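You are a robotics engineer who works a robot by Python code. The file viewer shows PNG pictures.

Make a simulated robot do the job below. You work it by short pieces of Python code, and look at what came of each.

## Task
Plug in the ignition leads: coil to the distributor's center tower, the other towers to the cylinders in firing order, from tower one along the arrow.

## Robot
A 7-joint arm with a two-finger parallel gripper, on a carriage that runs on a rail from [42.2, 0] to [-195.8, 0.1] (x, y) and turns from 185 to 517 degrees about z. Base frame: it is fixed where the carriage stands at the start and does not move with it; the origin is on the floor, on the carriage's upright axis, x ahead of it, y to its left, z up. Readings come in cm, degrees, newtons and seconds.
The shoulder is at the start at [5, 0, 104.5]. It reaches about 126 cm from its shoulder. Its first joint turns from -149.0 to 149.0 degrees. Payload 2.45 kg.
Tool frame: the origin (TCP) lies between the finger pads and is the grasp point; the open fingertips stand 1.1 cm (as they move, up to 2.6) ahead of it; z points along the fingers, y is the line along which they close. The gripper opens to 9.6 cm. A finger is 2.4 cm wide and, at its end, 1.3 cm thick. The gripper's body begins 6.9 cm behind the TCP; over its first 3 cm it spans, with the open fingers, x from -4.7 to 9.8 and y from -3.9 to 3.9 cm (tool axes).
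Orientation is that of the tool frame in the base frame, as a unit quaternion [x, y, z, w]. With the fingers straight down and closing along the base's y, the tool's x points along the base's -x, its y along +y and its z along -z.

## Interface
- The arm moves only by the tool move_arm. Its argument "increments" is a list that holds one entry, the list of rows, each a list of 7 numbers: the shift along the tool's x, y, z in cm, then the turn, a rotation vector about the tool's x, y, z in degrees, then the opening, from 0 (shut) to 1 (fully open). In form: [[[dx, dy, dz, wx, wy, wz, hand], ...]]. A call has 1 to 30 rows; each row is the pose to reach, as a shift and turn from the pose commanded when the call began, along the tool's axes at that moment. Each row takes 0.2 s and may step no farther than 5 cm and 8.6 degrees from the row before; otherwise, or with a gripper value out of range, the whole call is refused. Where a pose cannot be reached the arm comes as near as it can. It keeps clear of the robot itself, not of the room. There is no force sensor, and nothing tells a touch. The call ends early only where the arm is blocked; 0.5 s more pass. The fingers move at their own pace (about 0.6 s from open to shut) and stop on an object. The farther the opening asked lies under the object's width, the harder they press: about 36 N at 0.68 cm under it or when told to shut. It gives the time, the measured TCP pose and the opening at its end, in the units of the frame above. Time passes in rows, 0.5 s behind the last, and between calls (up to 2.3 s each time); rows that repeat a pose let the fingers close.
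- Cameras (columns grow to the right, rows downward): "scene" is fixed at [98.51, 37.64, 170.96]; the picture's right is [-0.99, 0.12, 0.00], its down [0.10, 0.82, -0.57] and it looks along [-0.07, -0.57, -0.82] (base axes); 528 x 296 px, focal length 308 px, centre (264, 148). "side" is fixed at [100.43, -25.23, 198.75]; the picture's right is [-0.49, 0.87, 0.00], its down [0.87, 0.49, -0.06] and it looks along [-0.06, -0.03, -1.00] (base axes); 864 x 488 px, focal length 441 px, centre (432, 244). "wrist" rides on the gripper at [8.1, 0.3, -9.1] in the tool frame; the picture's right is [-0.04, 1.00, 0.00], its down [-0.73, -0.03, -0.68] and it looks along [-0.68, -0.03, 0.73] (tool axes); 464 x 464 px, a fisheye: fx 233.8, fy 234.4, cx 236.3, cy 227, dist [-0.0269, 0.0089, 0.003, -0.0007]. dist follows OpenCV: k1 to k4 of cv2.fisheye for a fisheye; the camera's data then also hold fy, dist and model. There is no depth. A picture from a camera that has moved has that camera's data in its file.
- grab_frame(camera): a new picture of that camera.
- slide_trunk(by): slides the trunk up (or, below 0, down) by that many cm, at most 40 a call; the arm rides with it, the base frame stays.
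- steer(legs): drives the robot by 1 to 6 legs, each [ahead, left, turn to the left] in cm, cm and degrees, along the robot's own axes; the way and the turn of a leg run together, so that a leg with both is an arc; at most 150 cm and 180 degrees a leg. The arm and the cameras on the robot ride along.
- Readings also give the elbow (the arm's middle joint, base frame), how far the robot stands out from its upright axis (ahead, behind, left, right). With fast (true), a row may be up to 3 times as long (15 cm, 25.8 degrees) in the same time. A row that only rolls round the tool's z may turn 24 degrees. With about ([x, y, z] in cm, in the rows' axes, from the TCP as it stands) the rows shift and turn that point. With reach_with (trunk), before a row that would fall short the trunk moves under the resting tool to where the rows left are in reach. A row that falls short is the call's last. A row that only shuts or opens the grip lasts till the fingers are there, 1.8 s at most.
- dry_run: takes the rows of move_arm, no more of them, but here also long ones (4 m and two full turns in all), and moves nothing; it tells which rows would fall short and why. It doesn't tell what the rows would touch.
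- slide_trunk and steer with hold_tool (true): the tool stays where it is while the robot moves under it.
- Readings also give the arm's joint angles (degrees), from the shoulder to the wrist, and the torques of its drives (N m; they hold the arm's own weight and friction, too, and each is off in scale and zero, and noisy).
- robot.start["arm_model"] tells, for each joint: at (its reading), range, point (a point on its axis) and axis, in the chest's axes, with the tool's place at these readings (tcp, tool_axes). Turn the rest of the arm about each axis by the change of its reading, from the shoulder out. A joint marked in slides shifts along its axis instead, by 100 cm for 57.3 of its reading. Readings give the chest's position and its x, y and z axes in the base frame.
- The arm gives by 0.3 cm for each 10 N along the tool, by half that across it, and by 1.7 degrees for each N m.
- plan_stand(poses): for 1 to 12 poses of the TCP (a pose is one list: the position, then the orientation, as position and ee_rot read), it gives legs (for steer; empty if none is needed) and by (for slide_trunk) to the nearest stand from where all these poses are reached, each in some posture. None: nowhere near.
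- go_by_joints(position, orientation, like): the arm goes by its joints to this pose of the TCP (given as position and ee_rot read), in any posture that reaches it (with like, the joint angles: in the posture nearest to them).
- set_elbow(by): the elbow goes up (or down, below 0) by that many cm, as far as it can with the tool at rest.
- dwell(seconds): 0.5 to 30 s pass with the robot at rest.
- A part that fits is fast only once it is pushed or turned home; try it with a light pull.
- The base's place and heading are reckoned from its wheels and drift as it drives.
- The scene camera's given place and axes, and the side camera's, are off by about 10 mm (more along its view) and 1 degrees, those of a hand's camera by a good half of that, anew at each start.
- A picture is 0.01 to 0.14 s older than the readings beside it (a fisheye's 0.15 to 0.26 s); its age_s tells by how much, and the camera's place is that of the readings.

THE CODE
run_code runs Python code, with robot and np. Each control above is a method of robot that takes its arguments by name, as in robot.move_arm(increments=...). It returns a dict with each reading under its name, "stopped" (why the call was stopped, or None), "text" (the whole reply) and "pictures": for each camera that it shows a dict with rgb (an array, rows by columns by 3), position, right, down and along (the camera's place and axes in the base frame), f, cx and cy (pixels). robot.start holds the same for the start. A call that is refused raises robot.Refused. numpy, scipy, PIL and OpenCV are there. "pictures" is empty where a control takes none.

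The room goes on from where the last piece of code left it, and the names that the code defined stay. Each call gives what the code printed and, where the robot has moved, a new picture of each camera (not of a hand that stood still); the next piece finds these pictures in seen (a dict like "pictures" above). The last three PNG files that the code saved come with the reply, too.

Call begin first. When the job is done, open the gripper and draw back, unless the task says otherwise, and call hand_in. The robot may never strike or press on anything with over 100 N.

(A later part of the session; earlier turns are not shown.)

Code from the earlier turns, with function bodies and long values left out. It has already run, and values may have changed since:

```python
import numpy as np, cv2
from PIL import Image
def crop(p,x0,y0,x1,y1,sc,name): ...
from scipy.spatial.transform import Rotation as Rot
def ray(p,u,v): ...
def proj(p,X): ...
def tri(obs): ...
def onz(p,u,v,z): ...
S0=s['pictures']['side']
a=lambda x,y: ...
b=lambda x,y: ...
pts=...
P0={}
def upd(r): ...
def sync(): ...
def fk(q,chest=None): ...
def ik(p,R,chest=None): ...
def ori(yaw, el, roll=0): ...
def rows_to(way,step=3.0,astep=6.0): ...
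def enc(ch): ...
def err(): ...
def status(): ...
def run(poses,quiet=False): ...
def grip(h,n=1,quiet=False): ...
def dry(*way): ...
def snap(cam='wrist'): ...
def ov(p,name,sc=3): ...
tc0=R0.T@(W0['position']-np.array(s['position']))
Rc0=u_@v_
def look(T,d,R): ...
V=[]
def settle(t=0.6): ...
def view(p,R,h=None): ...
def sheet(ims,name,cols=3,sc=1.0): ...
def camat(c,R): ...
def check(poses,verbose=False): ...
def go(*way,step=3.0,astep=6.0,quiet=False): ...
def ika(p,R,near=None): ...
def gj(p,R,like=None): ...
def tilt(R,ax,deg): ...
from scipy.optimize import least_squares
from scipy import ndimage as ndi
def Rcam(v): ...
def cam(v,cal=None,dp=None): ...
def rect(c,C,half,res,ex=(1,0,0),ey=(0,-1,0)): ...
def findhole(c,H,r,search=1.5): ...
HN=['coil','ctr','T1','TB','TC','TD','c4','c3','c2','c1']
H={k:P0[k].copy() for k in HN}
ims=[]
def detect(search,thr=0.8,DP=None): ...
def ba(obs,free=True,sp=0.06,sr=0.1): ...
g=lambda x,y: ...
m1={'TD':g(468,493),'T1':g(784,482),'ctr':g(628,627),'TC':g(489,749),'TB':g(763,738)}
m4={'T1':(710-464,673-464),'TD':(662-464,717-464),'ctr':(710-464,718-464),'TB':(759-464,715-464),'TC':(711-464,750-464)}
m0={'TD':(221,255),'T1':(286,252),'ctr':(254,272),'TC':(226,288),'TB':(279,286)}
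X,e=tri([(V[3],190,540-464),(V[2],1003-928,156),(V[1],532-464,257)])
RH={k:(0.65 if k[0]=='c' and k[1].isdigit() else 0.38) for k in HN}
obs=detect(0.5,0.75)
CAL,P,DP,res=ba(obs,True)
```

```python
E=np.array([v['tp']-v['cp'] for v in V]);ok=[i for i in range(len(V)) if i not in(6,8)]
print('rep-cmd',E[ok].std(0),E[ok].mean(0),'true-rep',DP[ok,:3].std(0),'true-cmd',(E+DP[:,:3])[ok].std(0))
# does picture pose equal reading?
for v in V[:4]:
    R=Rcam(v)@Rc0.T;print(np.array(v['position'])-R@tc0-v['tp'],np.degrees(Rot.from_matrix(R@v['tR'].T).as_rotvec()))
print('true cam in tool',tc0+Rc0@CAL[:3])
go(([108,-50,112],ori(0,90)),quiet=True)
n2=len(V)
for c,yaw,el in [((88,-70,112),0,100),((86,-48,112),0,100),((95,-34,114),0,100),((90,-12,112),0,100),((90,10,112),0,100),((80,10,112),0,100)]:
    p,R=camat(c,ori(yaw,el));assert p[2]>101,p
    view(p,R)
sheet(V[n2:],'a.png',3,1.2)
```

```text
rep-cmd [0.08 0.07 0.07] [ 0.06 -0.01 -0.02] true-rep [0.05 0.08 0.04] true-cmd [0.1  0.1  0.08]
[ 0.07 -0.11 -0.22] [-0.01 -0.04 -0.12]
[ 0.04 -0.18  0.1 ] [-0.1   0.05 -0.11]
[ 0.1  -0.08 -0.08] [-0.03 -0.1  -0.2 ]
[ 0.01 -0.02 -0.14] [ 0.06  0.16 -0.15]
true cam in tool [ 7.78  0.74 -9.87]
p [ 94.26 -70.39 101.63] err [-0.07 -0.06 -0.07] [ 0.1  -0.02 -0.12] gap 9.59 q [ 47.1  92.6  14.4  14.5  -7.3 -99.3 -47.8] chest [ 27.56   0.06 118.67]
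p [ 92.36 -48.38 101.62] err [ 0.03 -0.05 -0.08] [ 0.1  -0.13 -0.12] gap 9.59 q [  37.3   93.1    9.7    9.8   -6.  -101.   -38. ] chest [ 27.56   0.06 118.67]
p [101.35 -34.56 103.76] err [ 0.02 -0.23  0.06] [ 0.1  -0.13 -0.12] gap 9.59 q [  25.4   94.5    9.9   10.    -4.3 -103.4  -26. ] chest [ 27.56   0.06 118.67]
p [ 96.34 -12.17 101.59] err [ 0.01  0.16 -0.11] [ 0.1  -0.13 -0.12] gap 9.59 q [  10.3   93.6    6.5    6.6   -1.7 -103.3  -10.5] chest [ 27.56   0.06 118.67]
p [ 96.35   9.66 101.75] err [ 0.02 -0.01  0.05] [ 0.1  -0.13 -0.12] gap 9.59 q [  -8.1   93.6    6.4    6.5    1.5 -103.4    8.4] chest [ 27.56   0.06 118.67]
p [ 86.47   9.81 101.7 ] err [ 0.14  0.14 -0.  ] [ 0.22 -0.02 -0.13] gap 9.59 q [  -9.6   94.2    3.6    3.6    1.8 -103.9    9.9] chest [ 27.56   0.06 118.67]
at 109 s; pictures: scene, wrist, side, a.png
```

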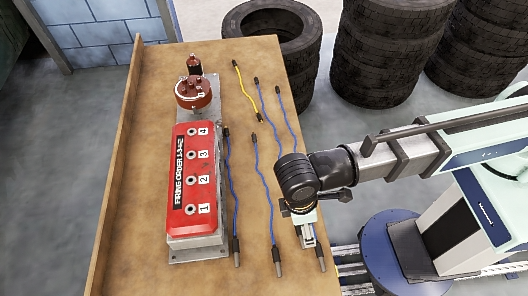

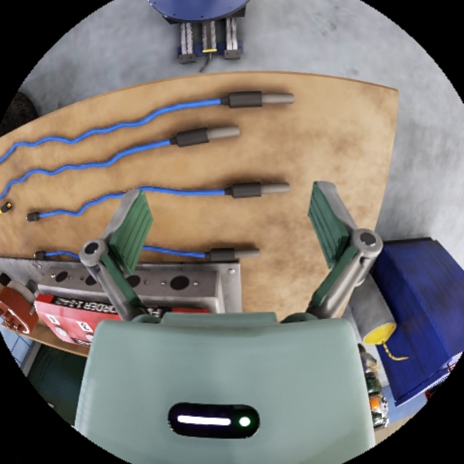

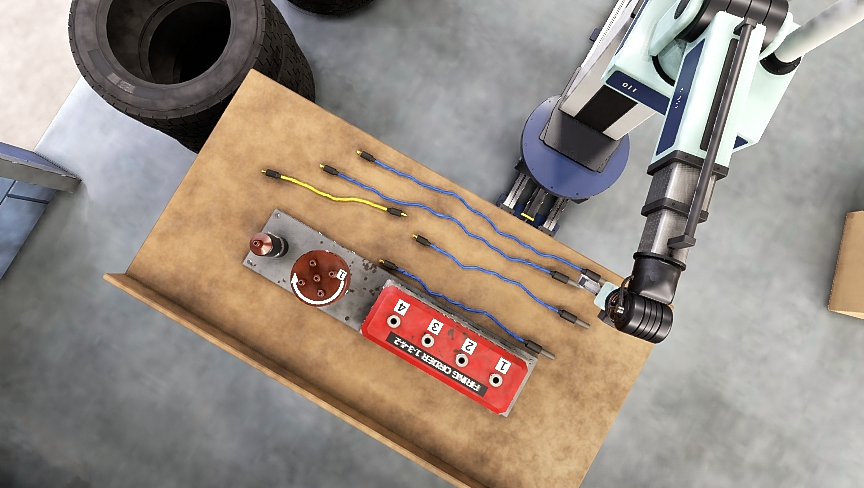

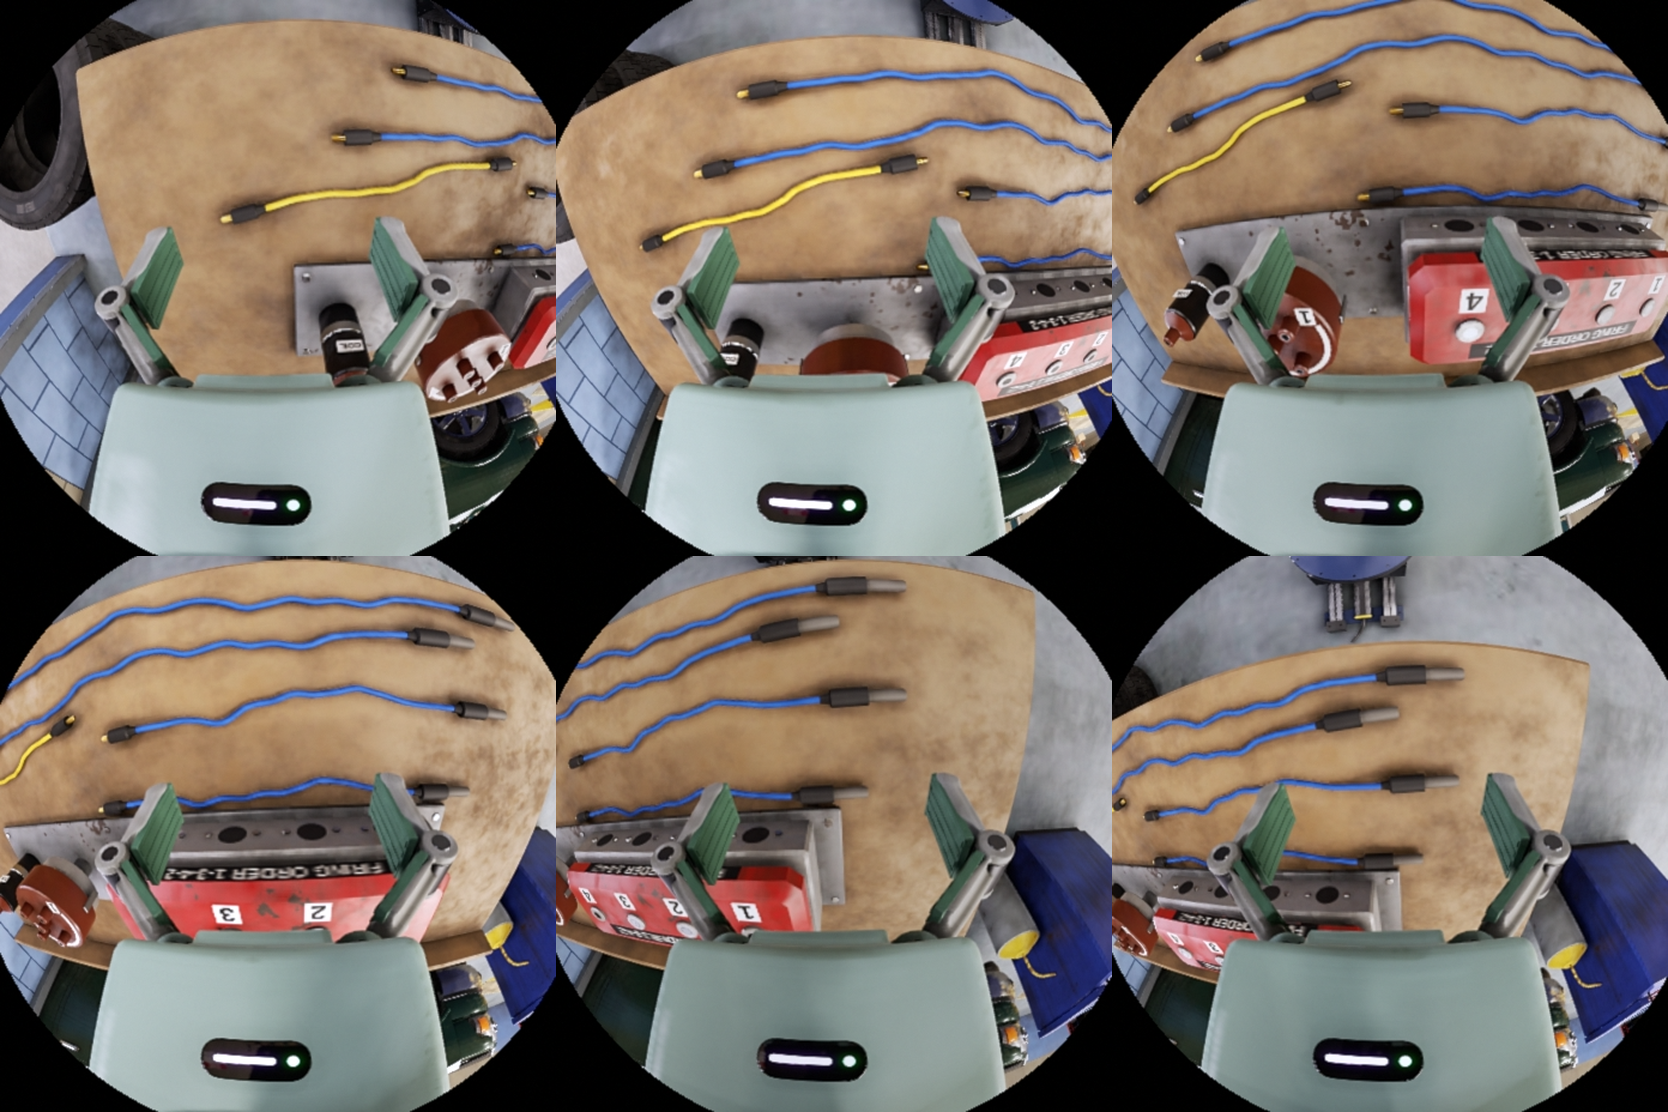

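```python
Rn=Rot.from_matrix([v['tR'].T@Rcam(v) for v in V]).mean().as_matrix()
tn=np.mean([v['tR'].T@(v['position']-v['tp']) for v in V],0)
print(tn,tc0,np.degrees(Rot.from_matrix(Rc0.T@Rn).as_rotvec()))
Rc0,tc0=Rn,tn
def picpose(v):
    R=Rcam(v)@Rc0.T;return np.array(v['position'])-R@tc0,R
n=len(DP)
true=np.array([picpose(V[i])[0]+DP[i,:3] for i in range(n)])
A=np.array([picpose(V[i])[0] for i in range(n)]);B=np.array([v['tp'] for v in V[:n]]);Cc=np.array([v['cp'] for v in V[:n]])
for nm,X in [('pic',A),('read',B),('cmd',Cc),('pic+read',(A+B)/2),('all',(A+B+Cc)/3)]:
    print(nm,(X-true)[ok].std(0),(X-true)[ok].mean(0))
def gray(im): return cv2.cvtColor(im,cv2.COLOR_RGB2GRAY).astype(np.float32)
def hp(g): return cv2.GaussianBlur(g,(0,0),1.5)-cv2.GaussianBlur(g,(0,0),12)
def sweep(va,vb,xy,half,zs,res=0.06):
    sc=[]
    for z in zs:
        a=hp(gray(rect(cam(va),(*xy,z),half,res)[0]));b=hp(gray(rect(cam(vb),(*xy,z),half,res)[0]))
        sc.append(np.corrcoef(a.ravel(),b.ravel())[0,1])
    i=int(np.argmax(sc));return zs[i],sc[i]
zs=np.arange(76,88,0.1)
for a_,b_,xy in [(n2,n2+1,(97,-58)),(n2,n2+1,(102,-60)),(n2+1,n2+2,(99,-42)),(n2+2,n2+3,(99,-22)),(n2+3,n2+4,(98,0)),(n2+4,n2+5,(88,22)),(n2+4,n2+5,(98,15))]:
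    print(xy,sweep(V[a_],V[b_],xy,2.5,zs))
```

```text
[ 8.04  0.33 -8.92] [ 8.02  0.33 -9.04] [-0.05 -0.07  0.08]
pic [0.05 0.08 0.04] [-0. -0. -0.]
read [0.08 0.05 0.07] [0.   0.   0.02]
cmd [0.06 0.06 0.05] [-0.06  0.01  0.04]
pic+read [0.05 0.05 0.03] [0.   0.   0.01]
all [0.04 0.04 0.03] [-0.02  0.    0.02]
(97, -58) (np.float64(82.69999999999962), np.float64(0.9510632646295073))
(102, -60) (np.float64(76.1), np.float64(0.661543150104788))
(99, -42) (np.float64(81.69999999999968), np.float64(0.8826926831671575))
(99, -22) (np.float64(81.99999999999966), np.float64(0.872142568797931))
(98, 0) (np.float64(81.69999999999968), np.float64(0.5903887320885962))
(88, 22) (np.float64(82.19999999999965), np.float64(0.9626170579024073))
(98, 15) (np.float64(82.29999999999964), np.float64(0.9408945424510914))
at 109 s; pictures: none, as the robot has not moved
```

```python
def pose(v):
    p1,R1=picpose(v)
    ps=[p1,v['tp']];Rs=[R1,R1,v['tR']]
    if np.linalg.norm(v['cp']-(p1+v['tp'])/2)<0.25 and np.degrees(np.linalg.norm(Rot.from_matrix(R1.T@v['cR']).as_rotvec()))<0.5 and not v.get('contact'):
        ps.append(v['cp']);Rs.append(v['cR'])
    return np.mean(ps,0),Rot.from_matrix(Rs).mean().as_matrix()
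def cam(v,cal=None,dp=None):
    cal=CAL if cal is None else cal
    if 'pose' not in v: v['pose']=pose(v)
    p,Rt=v['pose']
    if dp is not None:
        p=p+dp[:3];Rt=Rot.from_rotvec(np.radians(dp[3:])).as_matrix()@Rt
    R=Rt@Rc0;t=p+Rt@tc0+R@cal[:3];R=R@Rot.from_rotvec(np.radians(cal[3:6])).as_matrix()
    o=dict(v);o['position']=t;o['right'],o['down'],o['along']=R.T
    return o
CAL,P,DP,res=ba(obs,True,0.04,0.07)
for k,p in zip(HN,P):H[k]=p;print(k,p)
print(DP[ok].std(0),'cam in tool',tc0+Rc0@CAL[:3])
ZT=82.1
for k,(u,v_) in pts.items():
    if k[0] in 'YL': print(k,onz(S0,*u,ZT+.8))
go(([86,-45,104],ori(0,95)),quiet=True)
n3=len(V)
for c,yaw,el in [((88,-42,100),0,100),((86,-37,100),0,90),((91,-47,100),80,95),((91,-35,100),-80,95)]:
    p,R=camat(c,ori(yaw,el));assert p[2]>89 and p[0]<98,p
    view(p,R)
sheet(V[n3:],'a.png',2,1.5)
```

```text
n 86 rms 0.11042854042254538 max 0.450049304879343 cal [ 0.4   0.73 -0.54  0.2   0.29  0.47] sd [0.03 0.03 0.03 0.09 0.08 0.05]
coil [115.24 -63.07  98.01]
ctr [115.23 -47.05  98.01]
T1 [112.67 -44.5   98.04]
TB [117.77 -44.5   98.03]
TC [117.77 -49.6   98.02]
TD [112.67 -49.6   98.02]
c4 [115.23 -27.06  95.5 ]
c3 [115.22 -18.06  95.53]
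c2 [115.23  -9.08  95.5 ]
c1 [115.24  -0.05  95.42]
[0.03 0.03 0.02 0.02 0.01 0.02] cam in tool [ 7.85  0.72 -9.82]
Ya [ 98.63 -75.01  82.9 ]
Yb [ 91.45 -41.5   82.9 ]
L1a [104.41 -36.07  82.9 ]
L1b [104.49   7.09  82.9 ]
L1t [104.12  13.38  82.9 ]
L2a [ 94.43 -31.39  82.9 ]
L2b [93.22 11.36 82.9 ]
L2t [92.61 17.36 82.9 ]
L3a [ 90.22 -62.16  82.9 ]
L3b [84.98  4.53 82.9 ]
L3t [84.51 10.81 82.9 ]
L4a [ 82.25 -55.27  82.9 ]
L4b [80.56 11.58 82.9 ]
L4t [80.31 17.63 82.9 ]
p [ 94.35 -42.23  89.71] err [-0.02  0.1  -0.11] [ 0.11 -0.02 -0.01] gap 9.59 q [ 32.8  84.4   9.3   9.3  -5.3 -92.9 -32.7] chest [ 27.56   0.06 118.67]
p [ 94.14 -37.43  91.04] err [ 0.1  -0.1  -0.04] [ 0.    0.11 -0.  ] gap 9.59 q [ 31.3  85.2   7.5   7.6  -0.1 -85.3 -31.3] chest [ 27.56   0.06 118.67]
p [ 92.51 -40.01  90.43] err [-0.07 -0.07  0.02] [-0.21 -0.1  -0.06] gap 9.59 q [  32.2   84.6    7.3    7.4   -4.8  -82.6 -111.6] chest [ 27.56   0.06 118.67]
p [ 92.01 -42.31  90.47] err [ 0.08 -0.13  0.06] [ 0.04  0.05 -0.01] gap 9.59 q [ 36.4  84.8   8.2   8.2   3.5 -88.6  43.5] chest [ 27.56   0.06 118.67]
at 128 s; pictures: scene, wrist, side, a.png
```

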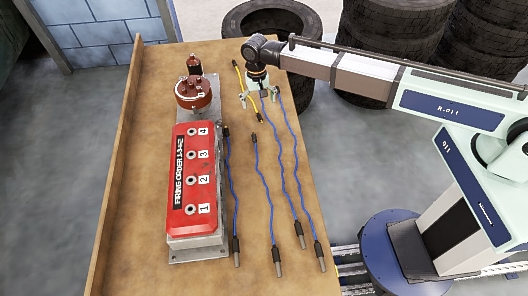

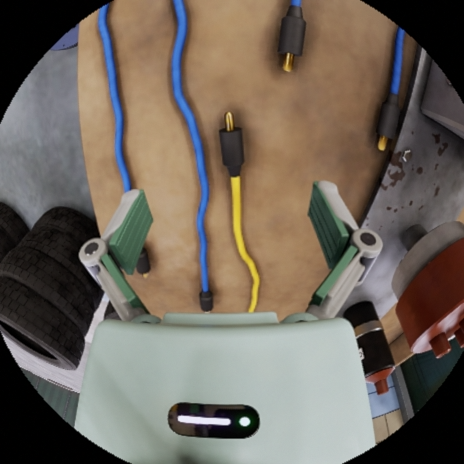

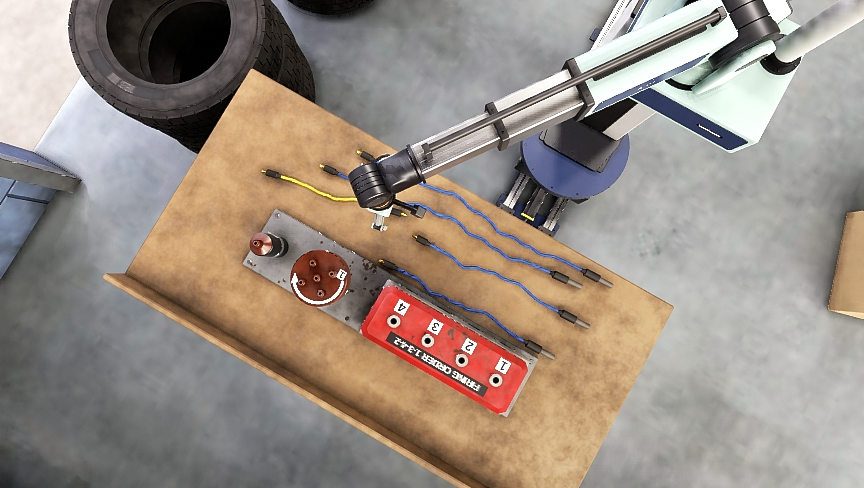

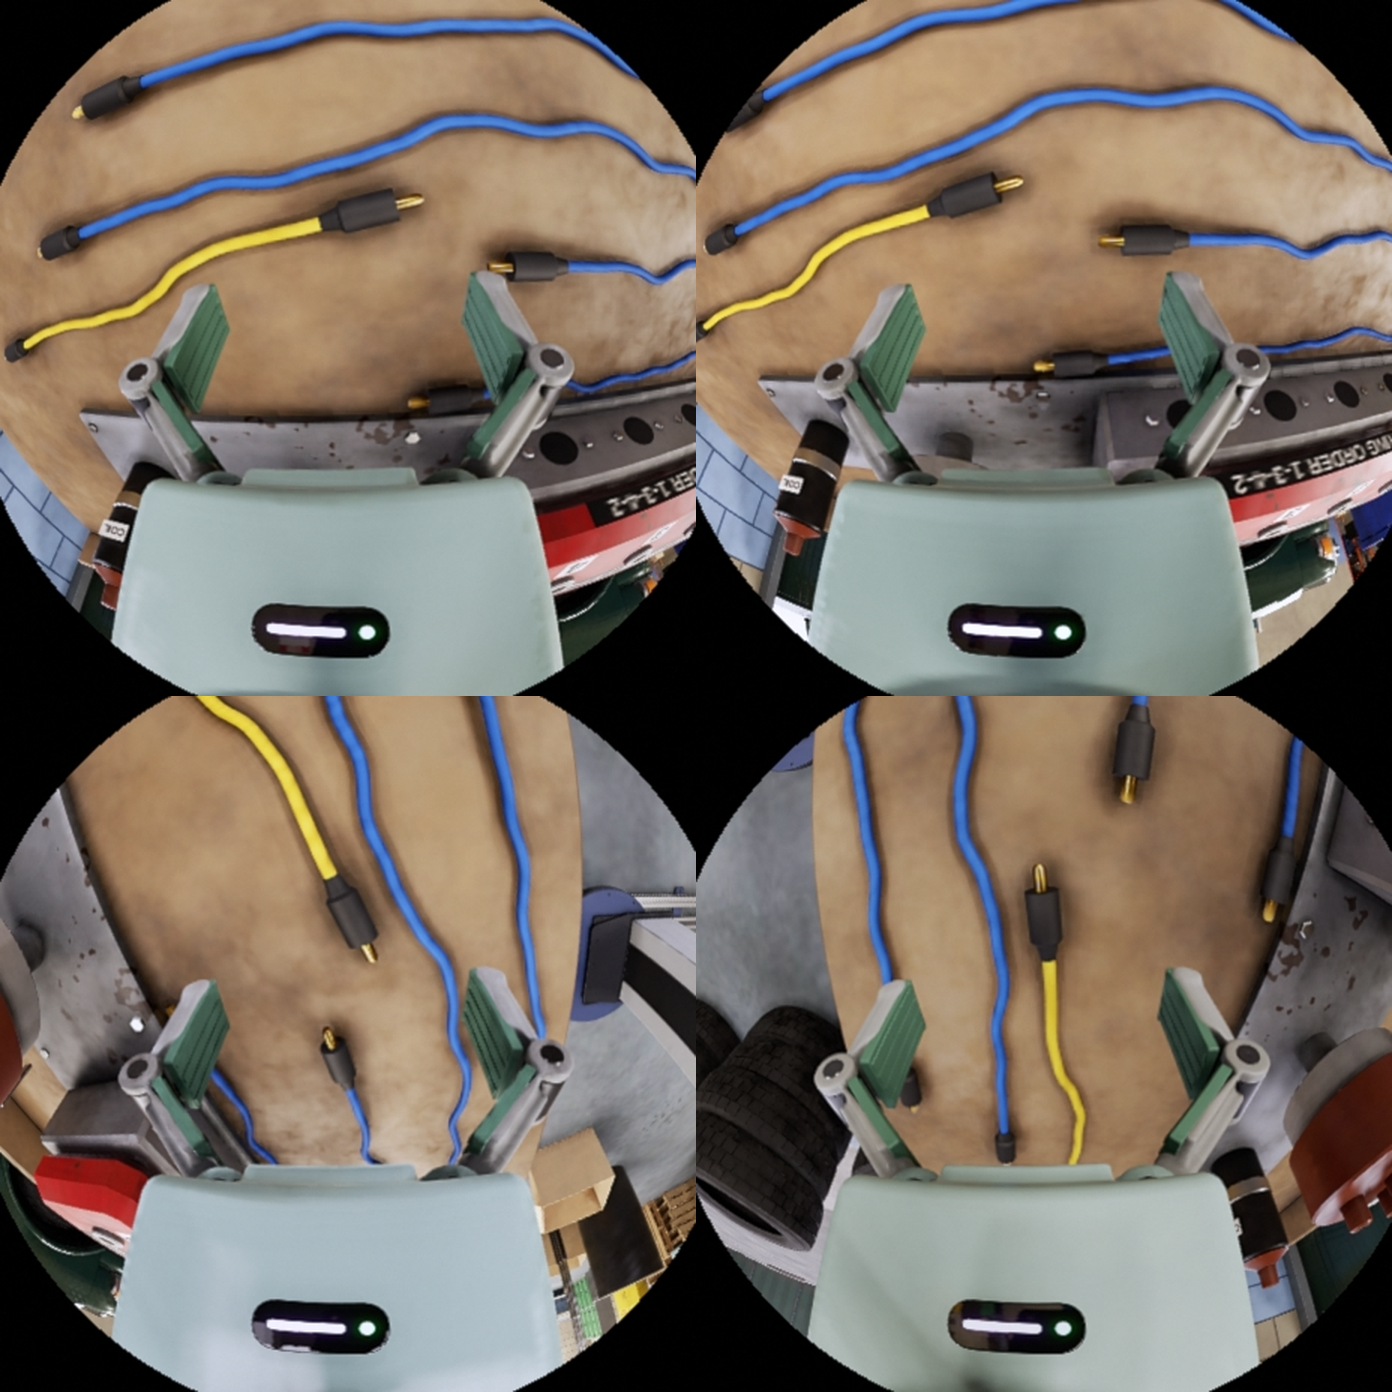

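```python
zs=np.arange(81,83.5,0.04)
for a_,b_,xy in [(0,2,(96,-41)),(0,3,(96,-41)),(2,3,(96,-41)),(1,2,(97,-44)),(1,3,(90,-35)),(2,3,(97,-45))]:
    print(xy,sweep(V[n3+a_],V[n3+b_],xy,1.8,zs,0.04))
def gridim(c,C,half,res,ex=(1,0,0),ey=(0,-1,0),step=1.0,gamma=1.0):
    im,X=rect(c,C,half,res,ex,ey);im=(255*(im/255.)**gamma).astype(np.uint8)
    h,w=im.shape[:2];ov=im.copy()
    for k in np.arange(-40,41)*step:
        x=int(round((w-1)/2+k/res));y=int(round((h-1)/2+k/res));col=(255,255,0) if k==0 else (0,255,255)
        if 0<=x<w:cv2.line(ov,(x,0),(x,h),col,1)
        if 0<=y<h:cv2.line(ov,(0,y),(w,y),col,1)
    return cv2.addWeighted(im,0.7,ov,0.3,0)
sheet([gridim(cam(V[n3+i]),(91.3,-41.5,83.0),(2.5,4.5),0.0125,gamma=0.7) for i in range(4)],'a.png',4)
```

```text
(96, -41) (np.float64(81.96000000000015), np.float64(0.9167532729863267))
(96, -41) (np.float64(81.92000000000014), np.float64(0.9049854850180408))
(96, -41) (np.float64(82.04000000000016), np.float64(0.8778490551932663))
(97, -44) (np.float64(82.04000000000016), np.float64(0.7493227900238664))
(90, -35) (np.float64(82.20000000000019), np.float64(0.8903815411096532))
(97, -45) (np.float64(82.08000000000017), np.float64(0.8405277737668874))
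at 128 s; pictures: a.png
```

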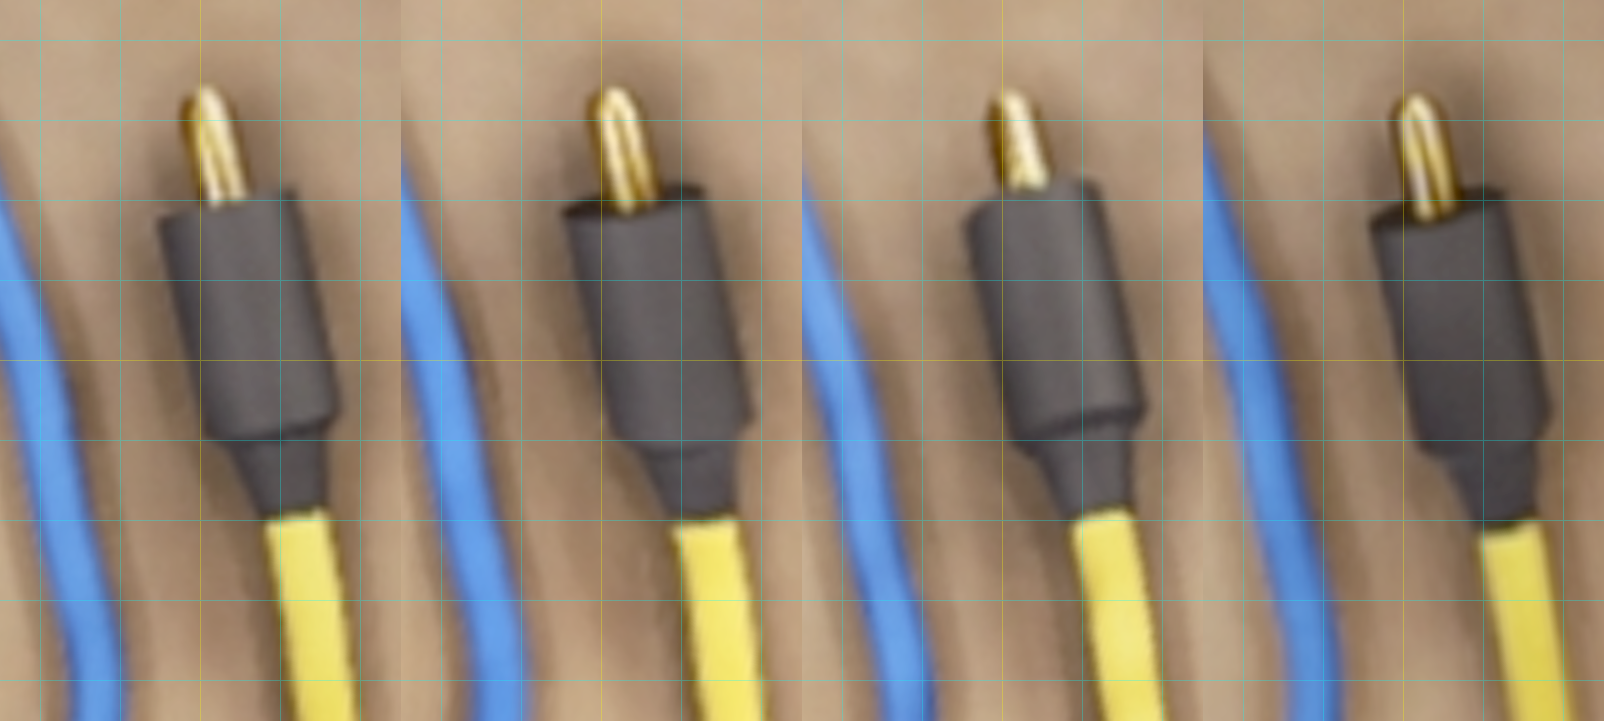

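```python
ZT=82.0
MOD={'t':dict(R=0.85,L=2.75,L2=3.0,r2=0.6,L3=4.0,r3=0.43,pr=0.35,pl=1.5,ps=1.0),
     's':dict(R=1.0,L=4.2,L2=4.5,r2=0.7,L3=5.5,r3=0.43,pr=0.65,pl=4.0,ps=3.6)}
def unit(v): v=np.asarray(v,float);return v/np.linalg.norm(v)
def contour(c,F,a,m,inhand=False):
    # F: centre of the boot's front face, a: axis toward the tip. returns 3D points, outward dirs, kind
    v=np.array(c['position'])-F;ca=v@a;w=unit(v-ca*a);d=np.linalg.norm(v-ca*a);n=np.cross(a,w);out=[]
    def side(s0,s1,r0,r1,k,kind):
        for t in np.linspace(0,1,k):
            s_=s0+(s1-s0)*t;r=r0+(r1-r0)*t;cw=r/d
            for sg in(1,-1):
                e=cw*w+sg*np.sqrt(1-cw*cw)*n;out.append((F+s_*a+r*e,e,kind))
    def arc(s_,r,th,dirn,kind):
        for t in np.radians(th): out.append((F+s_*a+r*(np.cos(t)*w+np.sin(t)*n),dirn*a,kind))
    if not inhand: side(-0.25,-m['L']+0.25,m['R'],m['R'],10,'boot')
    side(-m['L2']-0.3,-m['L3']+0.2,m['r2']+(m['r3']-m['r2'])*0.3,m['r2']+(m['r3']-m['r2'])*0.8,3,'taper')
    side(0.45,m['ps'],m['pr'],m['pr'],4 if m['pl']<2 else 10,'pin')
    lim=np.degrees(np.arcsin(min(1,(m['pr']+0.1)/m['R'])))
    th=np.linspace(lim,68,4)
    if ca>0:
        arc(0,m['R'],np.r_[180-th,180+th],1,'front');arc(0,m['pr'],[-25,0,25],1,'pinbase')
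    else: arc(0,m['R'],np.r_[th,-th,-12,0,12],1,'front')
    if ca>-m['L3']: arc(-m['L3'],m['r3'],[-35,-17,0,17,35],-1,'rear')
    else: arc(-m['L3'],0.375,[-35,-17,0,17,35],-1,'rear')
    if m['pl']<2:
        vv=unit(np.array(c['position'])-F-m['pl']*a);e=unit(a-(a@vv)*vv);rr=0.22
        for t in np.radians([-25,0,25]):
            ee=np.cos(t)*e+np.sin(t)*n;out.append((F+(m['pl']-rr)*a+rr*ee,ee,'tip'))
    else:
        arc(m['pl'],m['pr']-0.12,[-35,-17,0,17,35] if ca<m['pl'] else [145,163,180,197,215],1,'tip')
    return out
def edges(c,F,a,m,rng,inhand=False,skip=()):
    pts_=[q for q in contour(c,F,a,m,inhand) if q[2] not in skip]
    X=np.array([q[0] for q in pts_]);E=np.array([q[1] for q in pts_])
    u=proj(c,X);N=proj(c,X+0.01*E)-u;N/=np.linalg.norm(N,axis=1)[:,None]
    ts=np.arange(-rng-1,rng+1.01,0.1);Sx=u[:,None,:]+ts[None,:,None]*N[:,None,:]-0.5
    im=c['rgb'].astype(np.float32)
    pr=np.stack([ndi.map_coordinates(im[...,k],[Sx[...,1],Sx[...,0]],order=3,mode='nearest') for k in range(3)],-1)
    g=ndi.gaussian_filter1d(pr,5,axis=1,order=1,mode='nearest')*10
    res=[]
    for i,q in enumerate(pts_):
        if q[2] in('boot','taper','front','rear','pinbase'):
            sc=np.maximum(g[i],0).max(-1)*0.5+np.linalg.norm(g[i],axis=-1)*0.5*(g[i].sum(-1)>0)
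        else: sc=np.linalg.norm(g[i],axis=-1)
        sc=sc*np.exp(-0.5*(ts/(rng*1.2))**2);j=10+int(np.argmax(sc[10:-10]))
        if sc[j]>4 and 10<j<len(ts)-11: res.append((X[i],u[i]+ts[j]*N[i],N[i],q[2],min(1,sc[j]/20)))
    return res
def frame(a):
    e1=unit(np.cross(a,[0,0,1.]) if abs(a[2])<0.9 else np.cross(a,[1.,0,0]));return e1,np.cross(a,e1)
def fitplug(cams,F,a,kind='t',table=False,rngs=(4,3,2,1.5,1.2),inhand=False,prior=None,skip=(),verbose=True):
    m=MOD[kind];F=np.array(F,float);a=unit(a)
    for rng in rngs:
        E=[edges(c,F,a,m,rng,inhand,skip) for c in cams];e1,e2=frame(a)
        def ap(x):
            dR=Rot.from_rotvec(x[3]*e1+x[4]*e2).as_matrix();return F+x[:3],dR
        def f(x):
            F2,dR=ap(x);r=[]
            for c,es in zip(cams,E):
                if not es: continue
                X=F2+(np.array([e[0] for e in es])-F)@dR.T
                r.append(((proj(c,X)-np.array([e[1] for e in es]))*np.array([e[2] for e in es])).sum(1)*np.array([e[4]*(0.5 if e[3]=='pin' and kind=='t' else 1) for e in es])/0.4)
            a2=dR@a
            if table: r.append([(F2[2]-ZT-m['R'])/0.005,a2[2]/0.001])
            if prior is not None: r.append(prior(F2,a2))
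            r.append(x*np.array([1,1,1,3,3]))
            return np.concatenate(r)
        o=least_squares(f,np.zeros(5),loss='soft_l1');F,dR=ap(o.x);a=dR@a
    if verbose:
        st={}
        for c,es in zip(cams,E):
            for e in edges(c,F,a,m,1.5,inhand,skip):
                px=np.linalg.norm(e[0]-c['position'])/c['f'];st.setdefault(e[3],[]).append((e[1]-proj(c,e[0]))@e[2]*px)
        print('F',F,'a',np.round(a,3).tolist(),'yaw %.1f pitch %.1f'%(np.degrees(np.arctan2(a[1],a[0])),np.degrees(np.arcsin(a[2]))),{k:(len(v),round(float(np.median(v)),3)) for k,v in st.items()})
    return F,a
def showplug(c,F,a,kind='t',half=70,sc=5,extra=(),gamma=0.7,inhand=False):
    u0=proj(c,F-1.0*a);x0,y0=int(u0[0]-half),int(u0[1]-half)
    im=np.array(Image.fromarray(c['rgb']).crop((x0,y0,x0+2*half,y0+2*half)).resize((int(2*half*sc),int(2*half*sc)),Image.BICUBIC));im=(255*(im/255.)**gamma).astype(np.uint8)
    for X,col in [(q[0],(255,0,0)) for q in contour(c,F,a,MOD[kind],inhand)]+[(x,(0,255,0)) for x in extra]:
        u=(proj(c,X)-[x0,y0])*sc-0.5;cv2.circle(im,(int(round(u[0])),int(round(u[1]))),1,col,-1)
    return im
yv=lambda d:np.array([np.cos(np.radians(d)),np.sin(np.radians(d)),0])
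cs=[cam(V[n3+i]) for i in range(4)]
F,a_=fitplug(cs,(91.65,-39.55,82.9),yv(102))
for c in cs: fitplug([c],F,a_,table=True)
sheet([showplug(c,F,a_,half=55,sc=6) for c in cs],'a.png',2)
```

```text
F [ 91.67 -39.56  82.89] a [-0.22, 0.975, -0.012] yaw 102.7 pitch -0.7 {'boot': (80, 0.033), 'taper': (24, 0.02), 'pin': (22, -0.079), 'front': (38, 0.008), 'rear': (20, -0.012), 'tip': (9, -0.043), 'pinbase': (6, -0.004)}
F [ 91.62 -39.54  82.85] a [-0.225, 0.974, -0.0] yaw 103.0 pitch -0.0 {'boot': (20, 0.039), 'taper': (6, 0.024), 'pin': (6, -0.059), 'front': (10, -0.004), 'rear': (5, -0.008), 'tip': (2, 0.0)}
F [ 91.71 -39.53  82.85] a [-0.227, 0.974, -0.0] yaw 103.1 pitch -0.0 {'boot': (20, 0.041), 'taper': (6, 0.026), 'pin': (5, -0.049), 'front': (8, 0.004), 'pinbase': (3, 0.008), 'rear': (5, -0.008), 'tip': (2, -0.068)}
F [ 91.64 -39.56  82.85] a [-0.229, 0.973, -0.0] yaw 103.2 pitch -0.0 {'boot': (20, 0.045), 'taper': (6, 0.032), 'pin': (8, -0.042), 'front': (10, 0.008), 'rear': (5, 0.0), 'tip': (3, -0.009)}
F [ 91.68 -39.63  82.85] a [-0.228, 0.974, 0.0] yaw 103.2 pitch 0.0 {'boot': (20, 0.041), 'taper': (6, 0.025), 'pin': (5, -0.071), 'front': (8, 0.008), 'pinbase': (3, 0.0), 'rear': (5, 0.0), 'tip': (2, -0.078)}
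at 128 s; pictures: a.png
```

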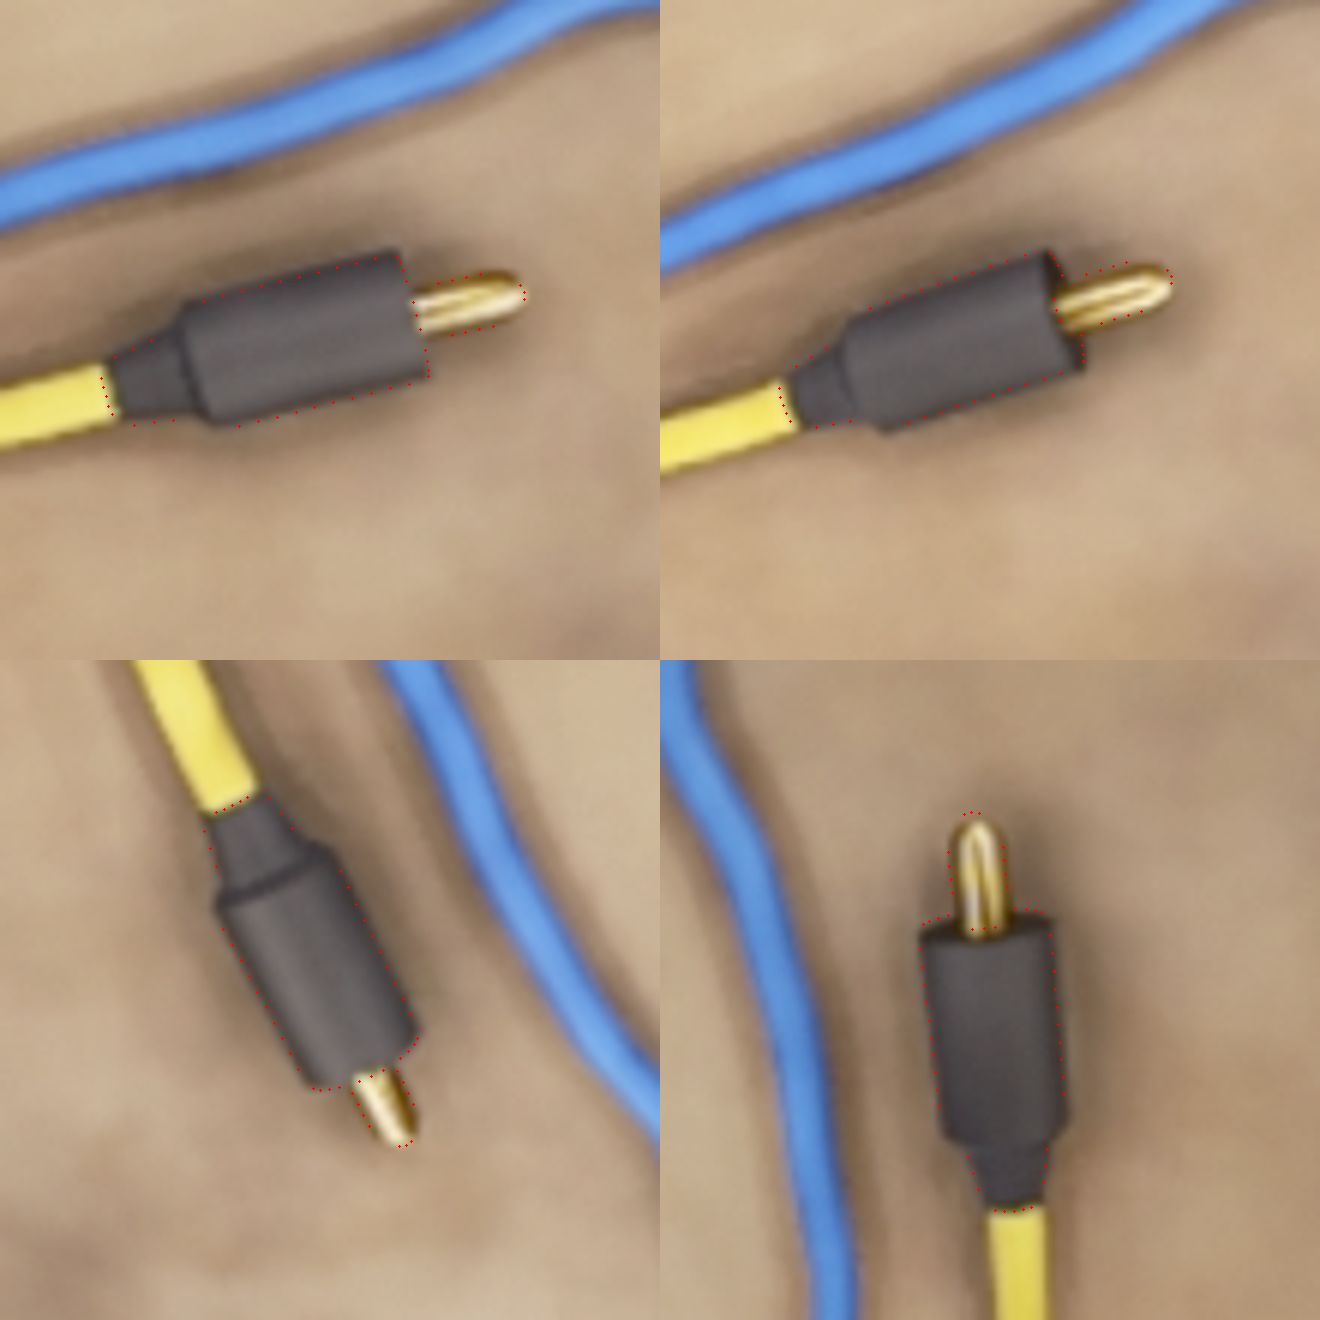

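```python
MOD['t'].update(R=0.89,r2=0.62,r3=0.45,pr=0.32,pl=1.47)
F,a_=fitplug(cs,F,a_,table=True)
def graspR(a,al,up=(0,0,1.)):
    w=unit(np.array(up)-np.dot(up,a)*a);al=np.radians(al)
    z=np.cos(al)*a-np.sin(al)*w;x=np.sin(al)*a+np.cos(al)*w
    return np.stack([x,np.cross(z,x),z],1),w
def grasp(F,a,al,uA=2.6,dep=0.75,up=(0,0,1.)):
    R,w=graspR(a,al,up);A=F-uA*a-dep*w
    return A+1.2*R[:,0]-2.6*R[:,2],R
op=lambda cm:cm/9.6
gp,gR=grasp(F,a_,70);print(gp,ika(gp,gR))
go((gp+[0.4,0,3],gR,op(3.0)));settle();w=snap();c=cam(w)
F,a_=fitplug([c],F,a_,table=True)
sheet([showplug(c,F,a_,half=90,sc=5)],'a.png',1)
```

```text
F [ 91.68 -39.56  82.89] a [-0.219, 0.976, 0.0] yaw 102.6 pitch 0.0 {'boot': (80, 0.004), 'taper': (24, 0.008), 'pin': (28, -0.08), 'front': (36, 0.004), 'rear': (20, -0.017), 'tip': (9, -0.017), 'pinbase': (6, -0.008)}
[ 92.19 -41.87  84.99] [ 38.75  80.37  19.29  12.39 -96.11  38.21]
p [ 92.69 -41.81  87.99] err [ 0.1   0.06 -0.  ] [-0.17  0.05  0.07] gap 3.01 q [ 38.5  82.5   9.6   9.6  12.4 -98.1  38.8] chest [ 27.56   0.07 118.67]
F [ 91.67 -39.56  82.89] a [-0.218, 0.976, 0.0] yaw 102.6 pitch 0.0 {'boot': (20, 0.0), 'taper': (6, -0.008), 'pin': (8, -0.084), 'front': (8, 0.0), 'pinbase': (3, 0.0), 'rear': (5, -0.03), 'tip': (3, -0.036)}
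at 130 s; pictures: scene, wrist, side, a.png
```

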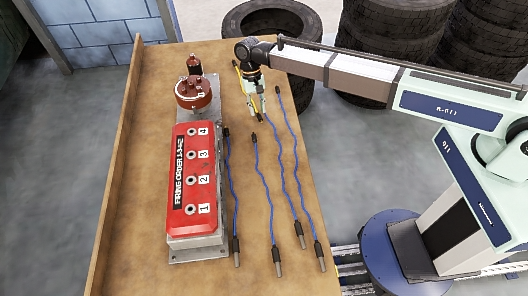

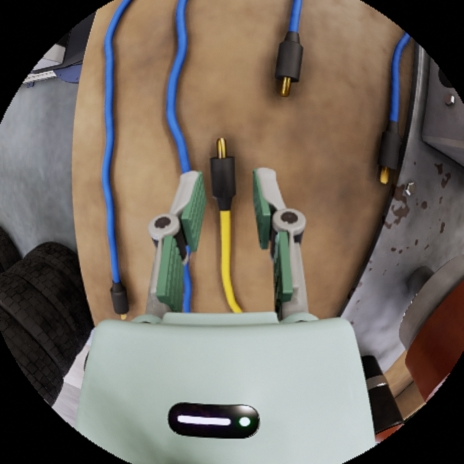

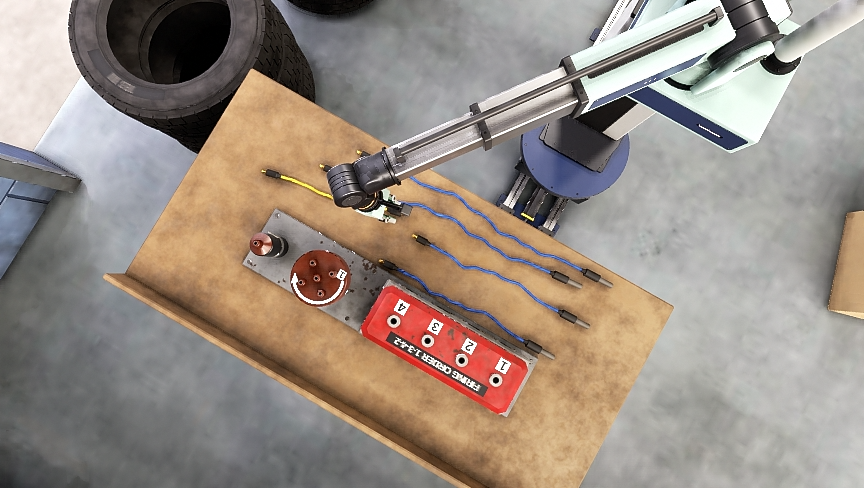

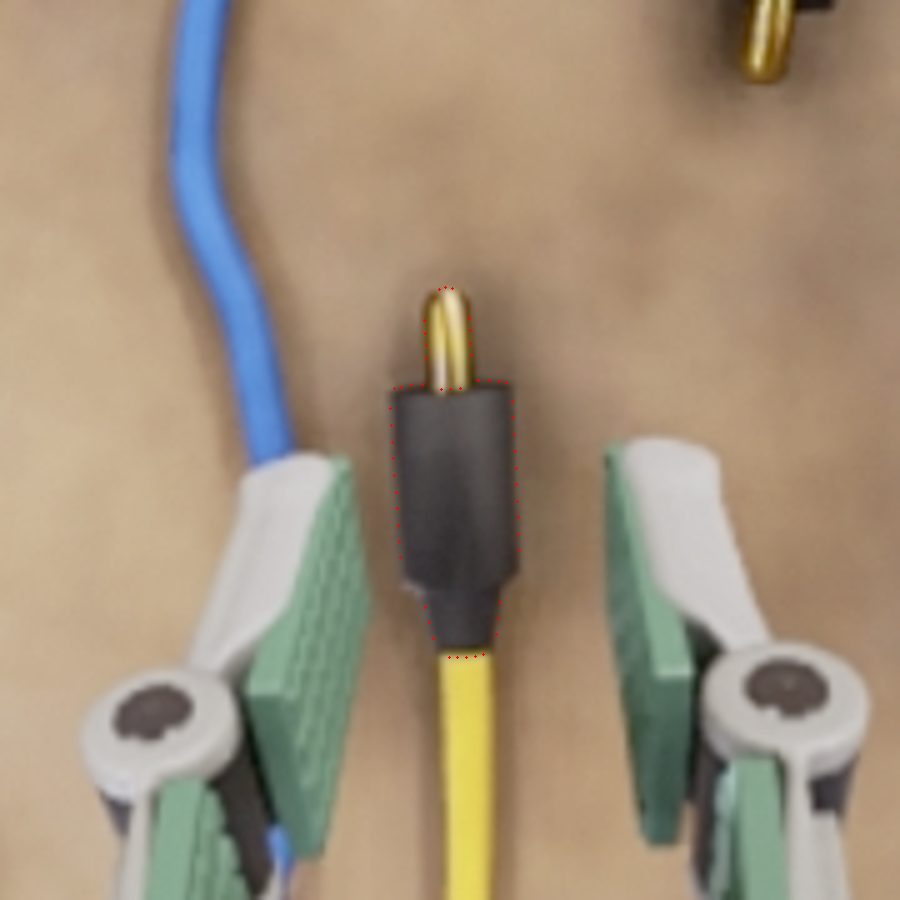

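```python
def T2W(w,t): p,R=w['pose'];return p+R@np.array(t,float)
ex=[T2W(w,(x,y,z)) for x in(-1.2,1.2) for y in(-1.5,1.5) for z in(2.6,-1.4)]
im0=showplug(c,F,a_,half=90,sc=4,extra=ex)
u0=proj(c,F-a_);x0,y0=int(u0[0]-90),int(u0[1]-90)
b1=onz(c,x0+272/5,y0+455/5,82.38);print('blue',b1,(b1-F)@gR[:,1],(b1-F)@a_, gR[:,1])
gp,gR=grasp(F,a_,70);lat=gR[:,1]
go((gp+0.45*lat+[0,0,1.0],gR),step=1);go((gp+0.45*lat+[0,0,0.1],gR),step=0.3);settle();w=snap();c=cam(w)
F,a_=fitplug([c],F,a_,table=True,inhand=True)
sheet([im0,showplug(c,F,a_,half=90,sc=4)],'a.png',2)
```

```text
blue [ 89.1  -41.06  82.38] -2.840795463022559 -0.9048501267669209 [0.98 0.22 0.  ]
p [ 92.68 -41.81  85.93] err [ 0.05 -0.04 -0.06] [-0.17  0.05  0.14] gap 3.01 q [ 38.4  81.    9.6   9.7  12.4 -96.7  38.7] chest [ 27.56   0.06 118.67]
p [ 92.65 -41.74  85.11] err [0.02 0.03 0.02] [-0.17  0.05  0.14] gap 3.01 q [ 38.4  80.4   9.7   9.7  12.4 -96.1  38.5] chest [ 27.57   0.06 118.67]
F [ 91.75 -39.58  82.89] a [-0.205, 0.979, 0.0] yaw 101.8 pitch 0.0 {'taper': (6, -0.023), 'pin': (8, -0.027), 'front': (8, 0.006), 'pinbase': (3, -0.006), 'rear': (5, -0.006), 'tip': (3, -0.03)}
at 132 s; pictures: scene, wrist, side, a.png
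```

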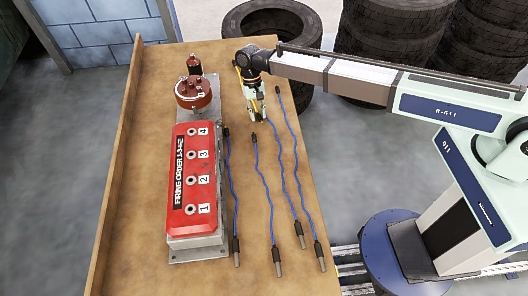

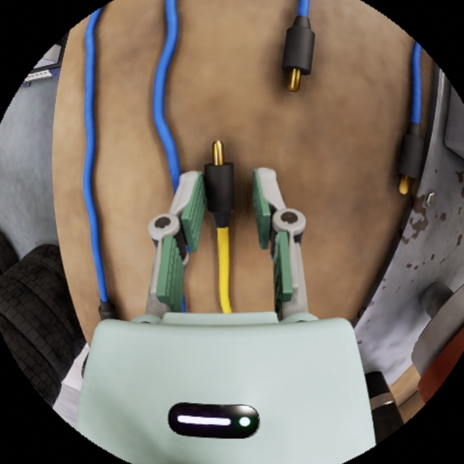

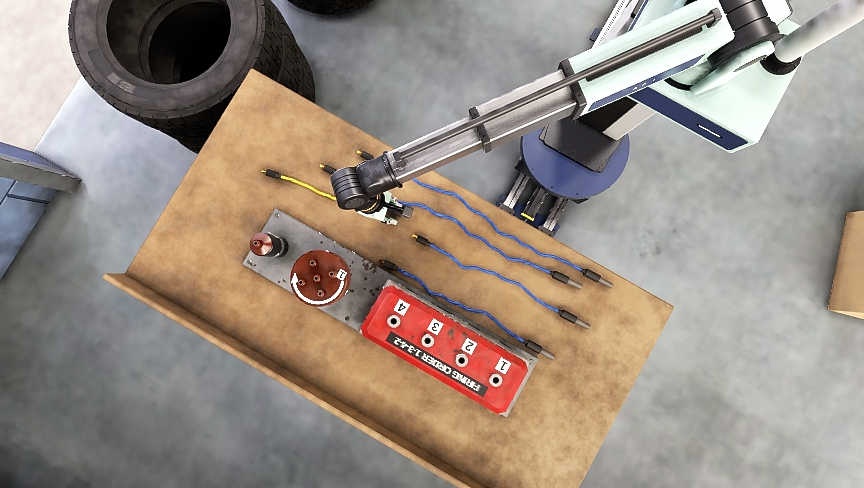

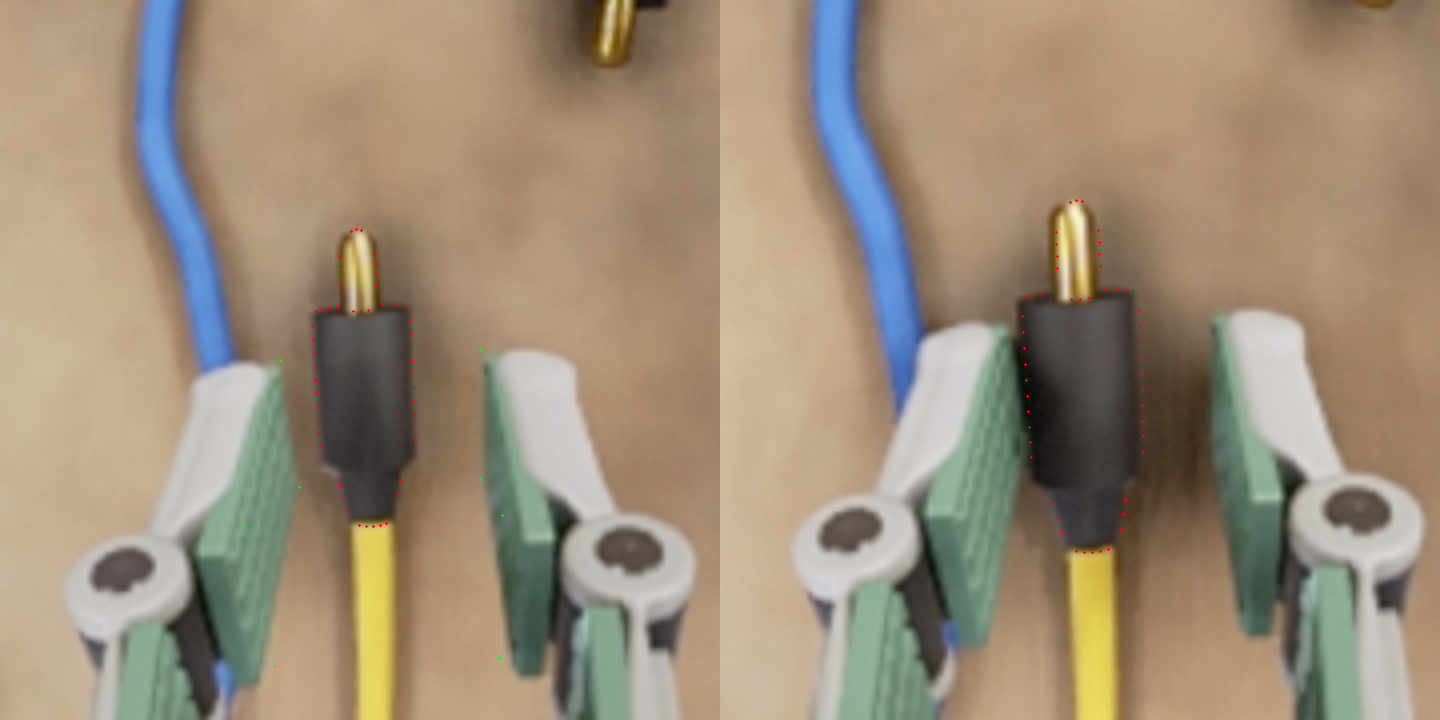

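```python
F,a_=fitplug([c],F,a_,table=True,skip=('pin',))
go((gp+0.2*lat,gR,op(2.4)),(gp+0.05*lat,gR,op(2.0)),(gp,gR,op(2.0)),step=0.2,quiet=True)
grip(op(1.3),2);grip(0,3);settle();G0=snap();c=cam(G0)
F,a_=fitplug([c],F,a_,table=True,skip=('pin',))
def intool(w,F,a): p,R=w['pose'];return R.T@(F-p),R.T@a
Ft,at=intool(G0,F,a_);print(Ft,at)
go((gp+[0,0,4],gR),step=1);settle();G1=snap();c1=cam(G1)
sheet([showplug(c,F,a_,half=70,sc=5),showplug(c1,T2W(G1,Ft),G1['pose'][1]@at,half=70,sc=5)],'a.png',2)
```

```text
F [ 91.63 -39.61  82.89] a [-0.227, 0.974, 0.0] yaw 103.1 pitch 0.0 {'boot': (20, 0.031), 'taper': (6, -0.016), 'front': (8, 0.0), 'pinbase': (3, -0.006), 'rear': (5, -0.006), 'tip': (3, -0.006)}
p [ 92.2  -41.95  85.11] err [ 0.01 -0.08  0.12] [-0.09 -0.02  0.12] gap 1.81 q [ 38.7  80.4   9.6   9.7  12.3 -96.1  38.3] chest [ 27.56   0.06 118.67]
p [ 92.2  -41.96  85.11] err [ 0.01 -0.09  0.12] [-0.1  -0.04  0.19] gap 1.81 q [ 38.7  80.3   9.6   9.7  12.4 -96.   38.2] chest [ 27.55   0.07 118.67]
F [ 91.75 -39.63  82.89] a [-0.216, 0.976, 0.0] yaw 102.5 pitch 0.0 {'boot': (20, 0.0), 'taper': (6, -0.029), 'front': (8, 0.003), 'pinbase': (3, 0.006), 'rear': (5, -0.006), 'tip': (2, -0.036)}
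[1.43 0.03 2.84] [0.94 0.   0.34]
p [ 92.23 -41.79  88.87] err [ 0.04  0.08 -0.12] [-0.09 -0.02  0.12] gap 1.81 q [ 38.7  83.1   9.5   9.5  12.4 -98.8  38.8] chest [ 27.57   0.05 118.67]
at 139 s; pictures: scene, wrist, side, a.png
```

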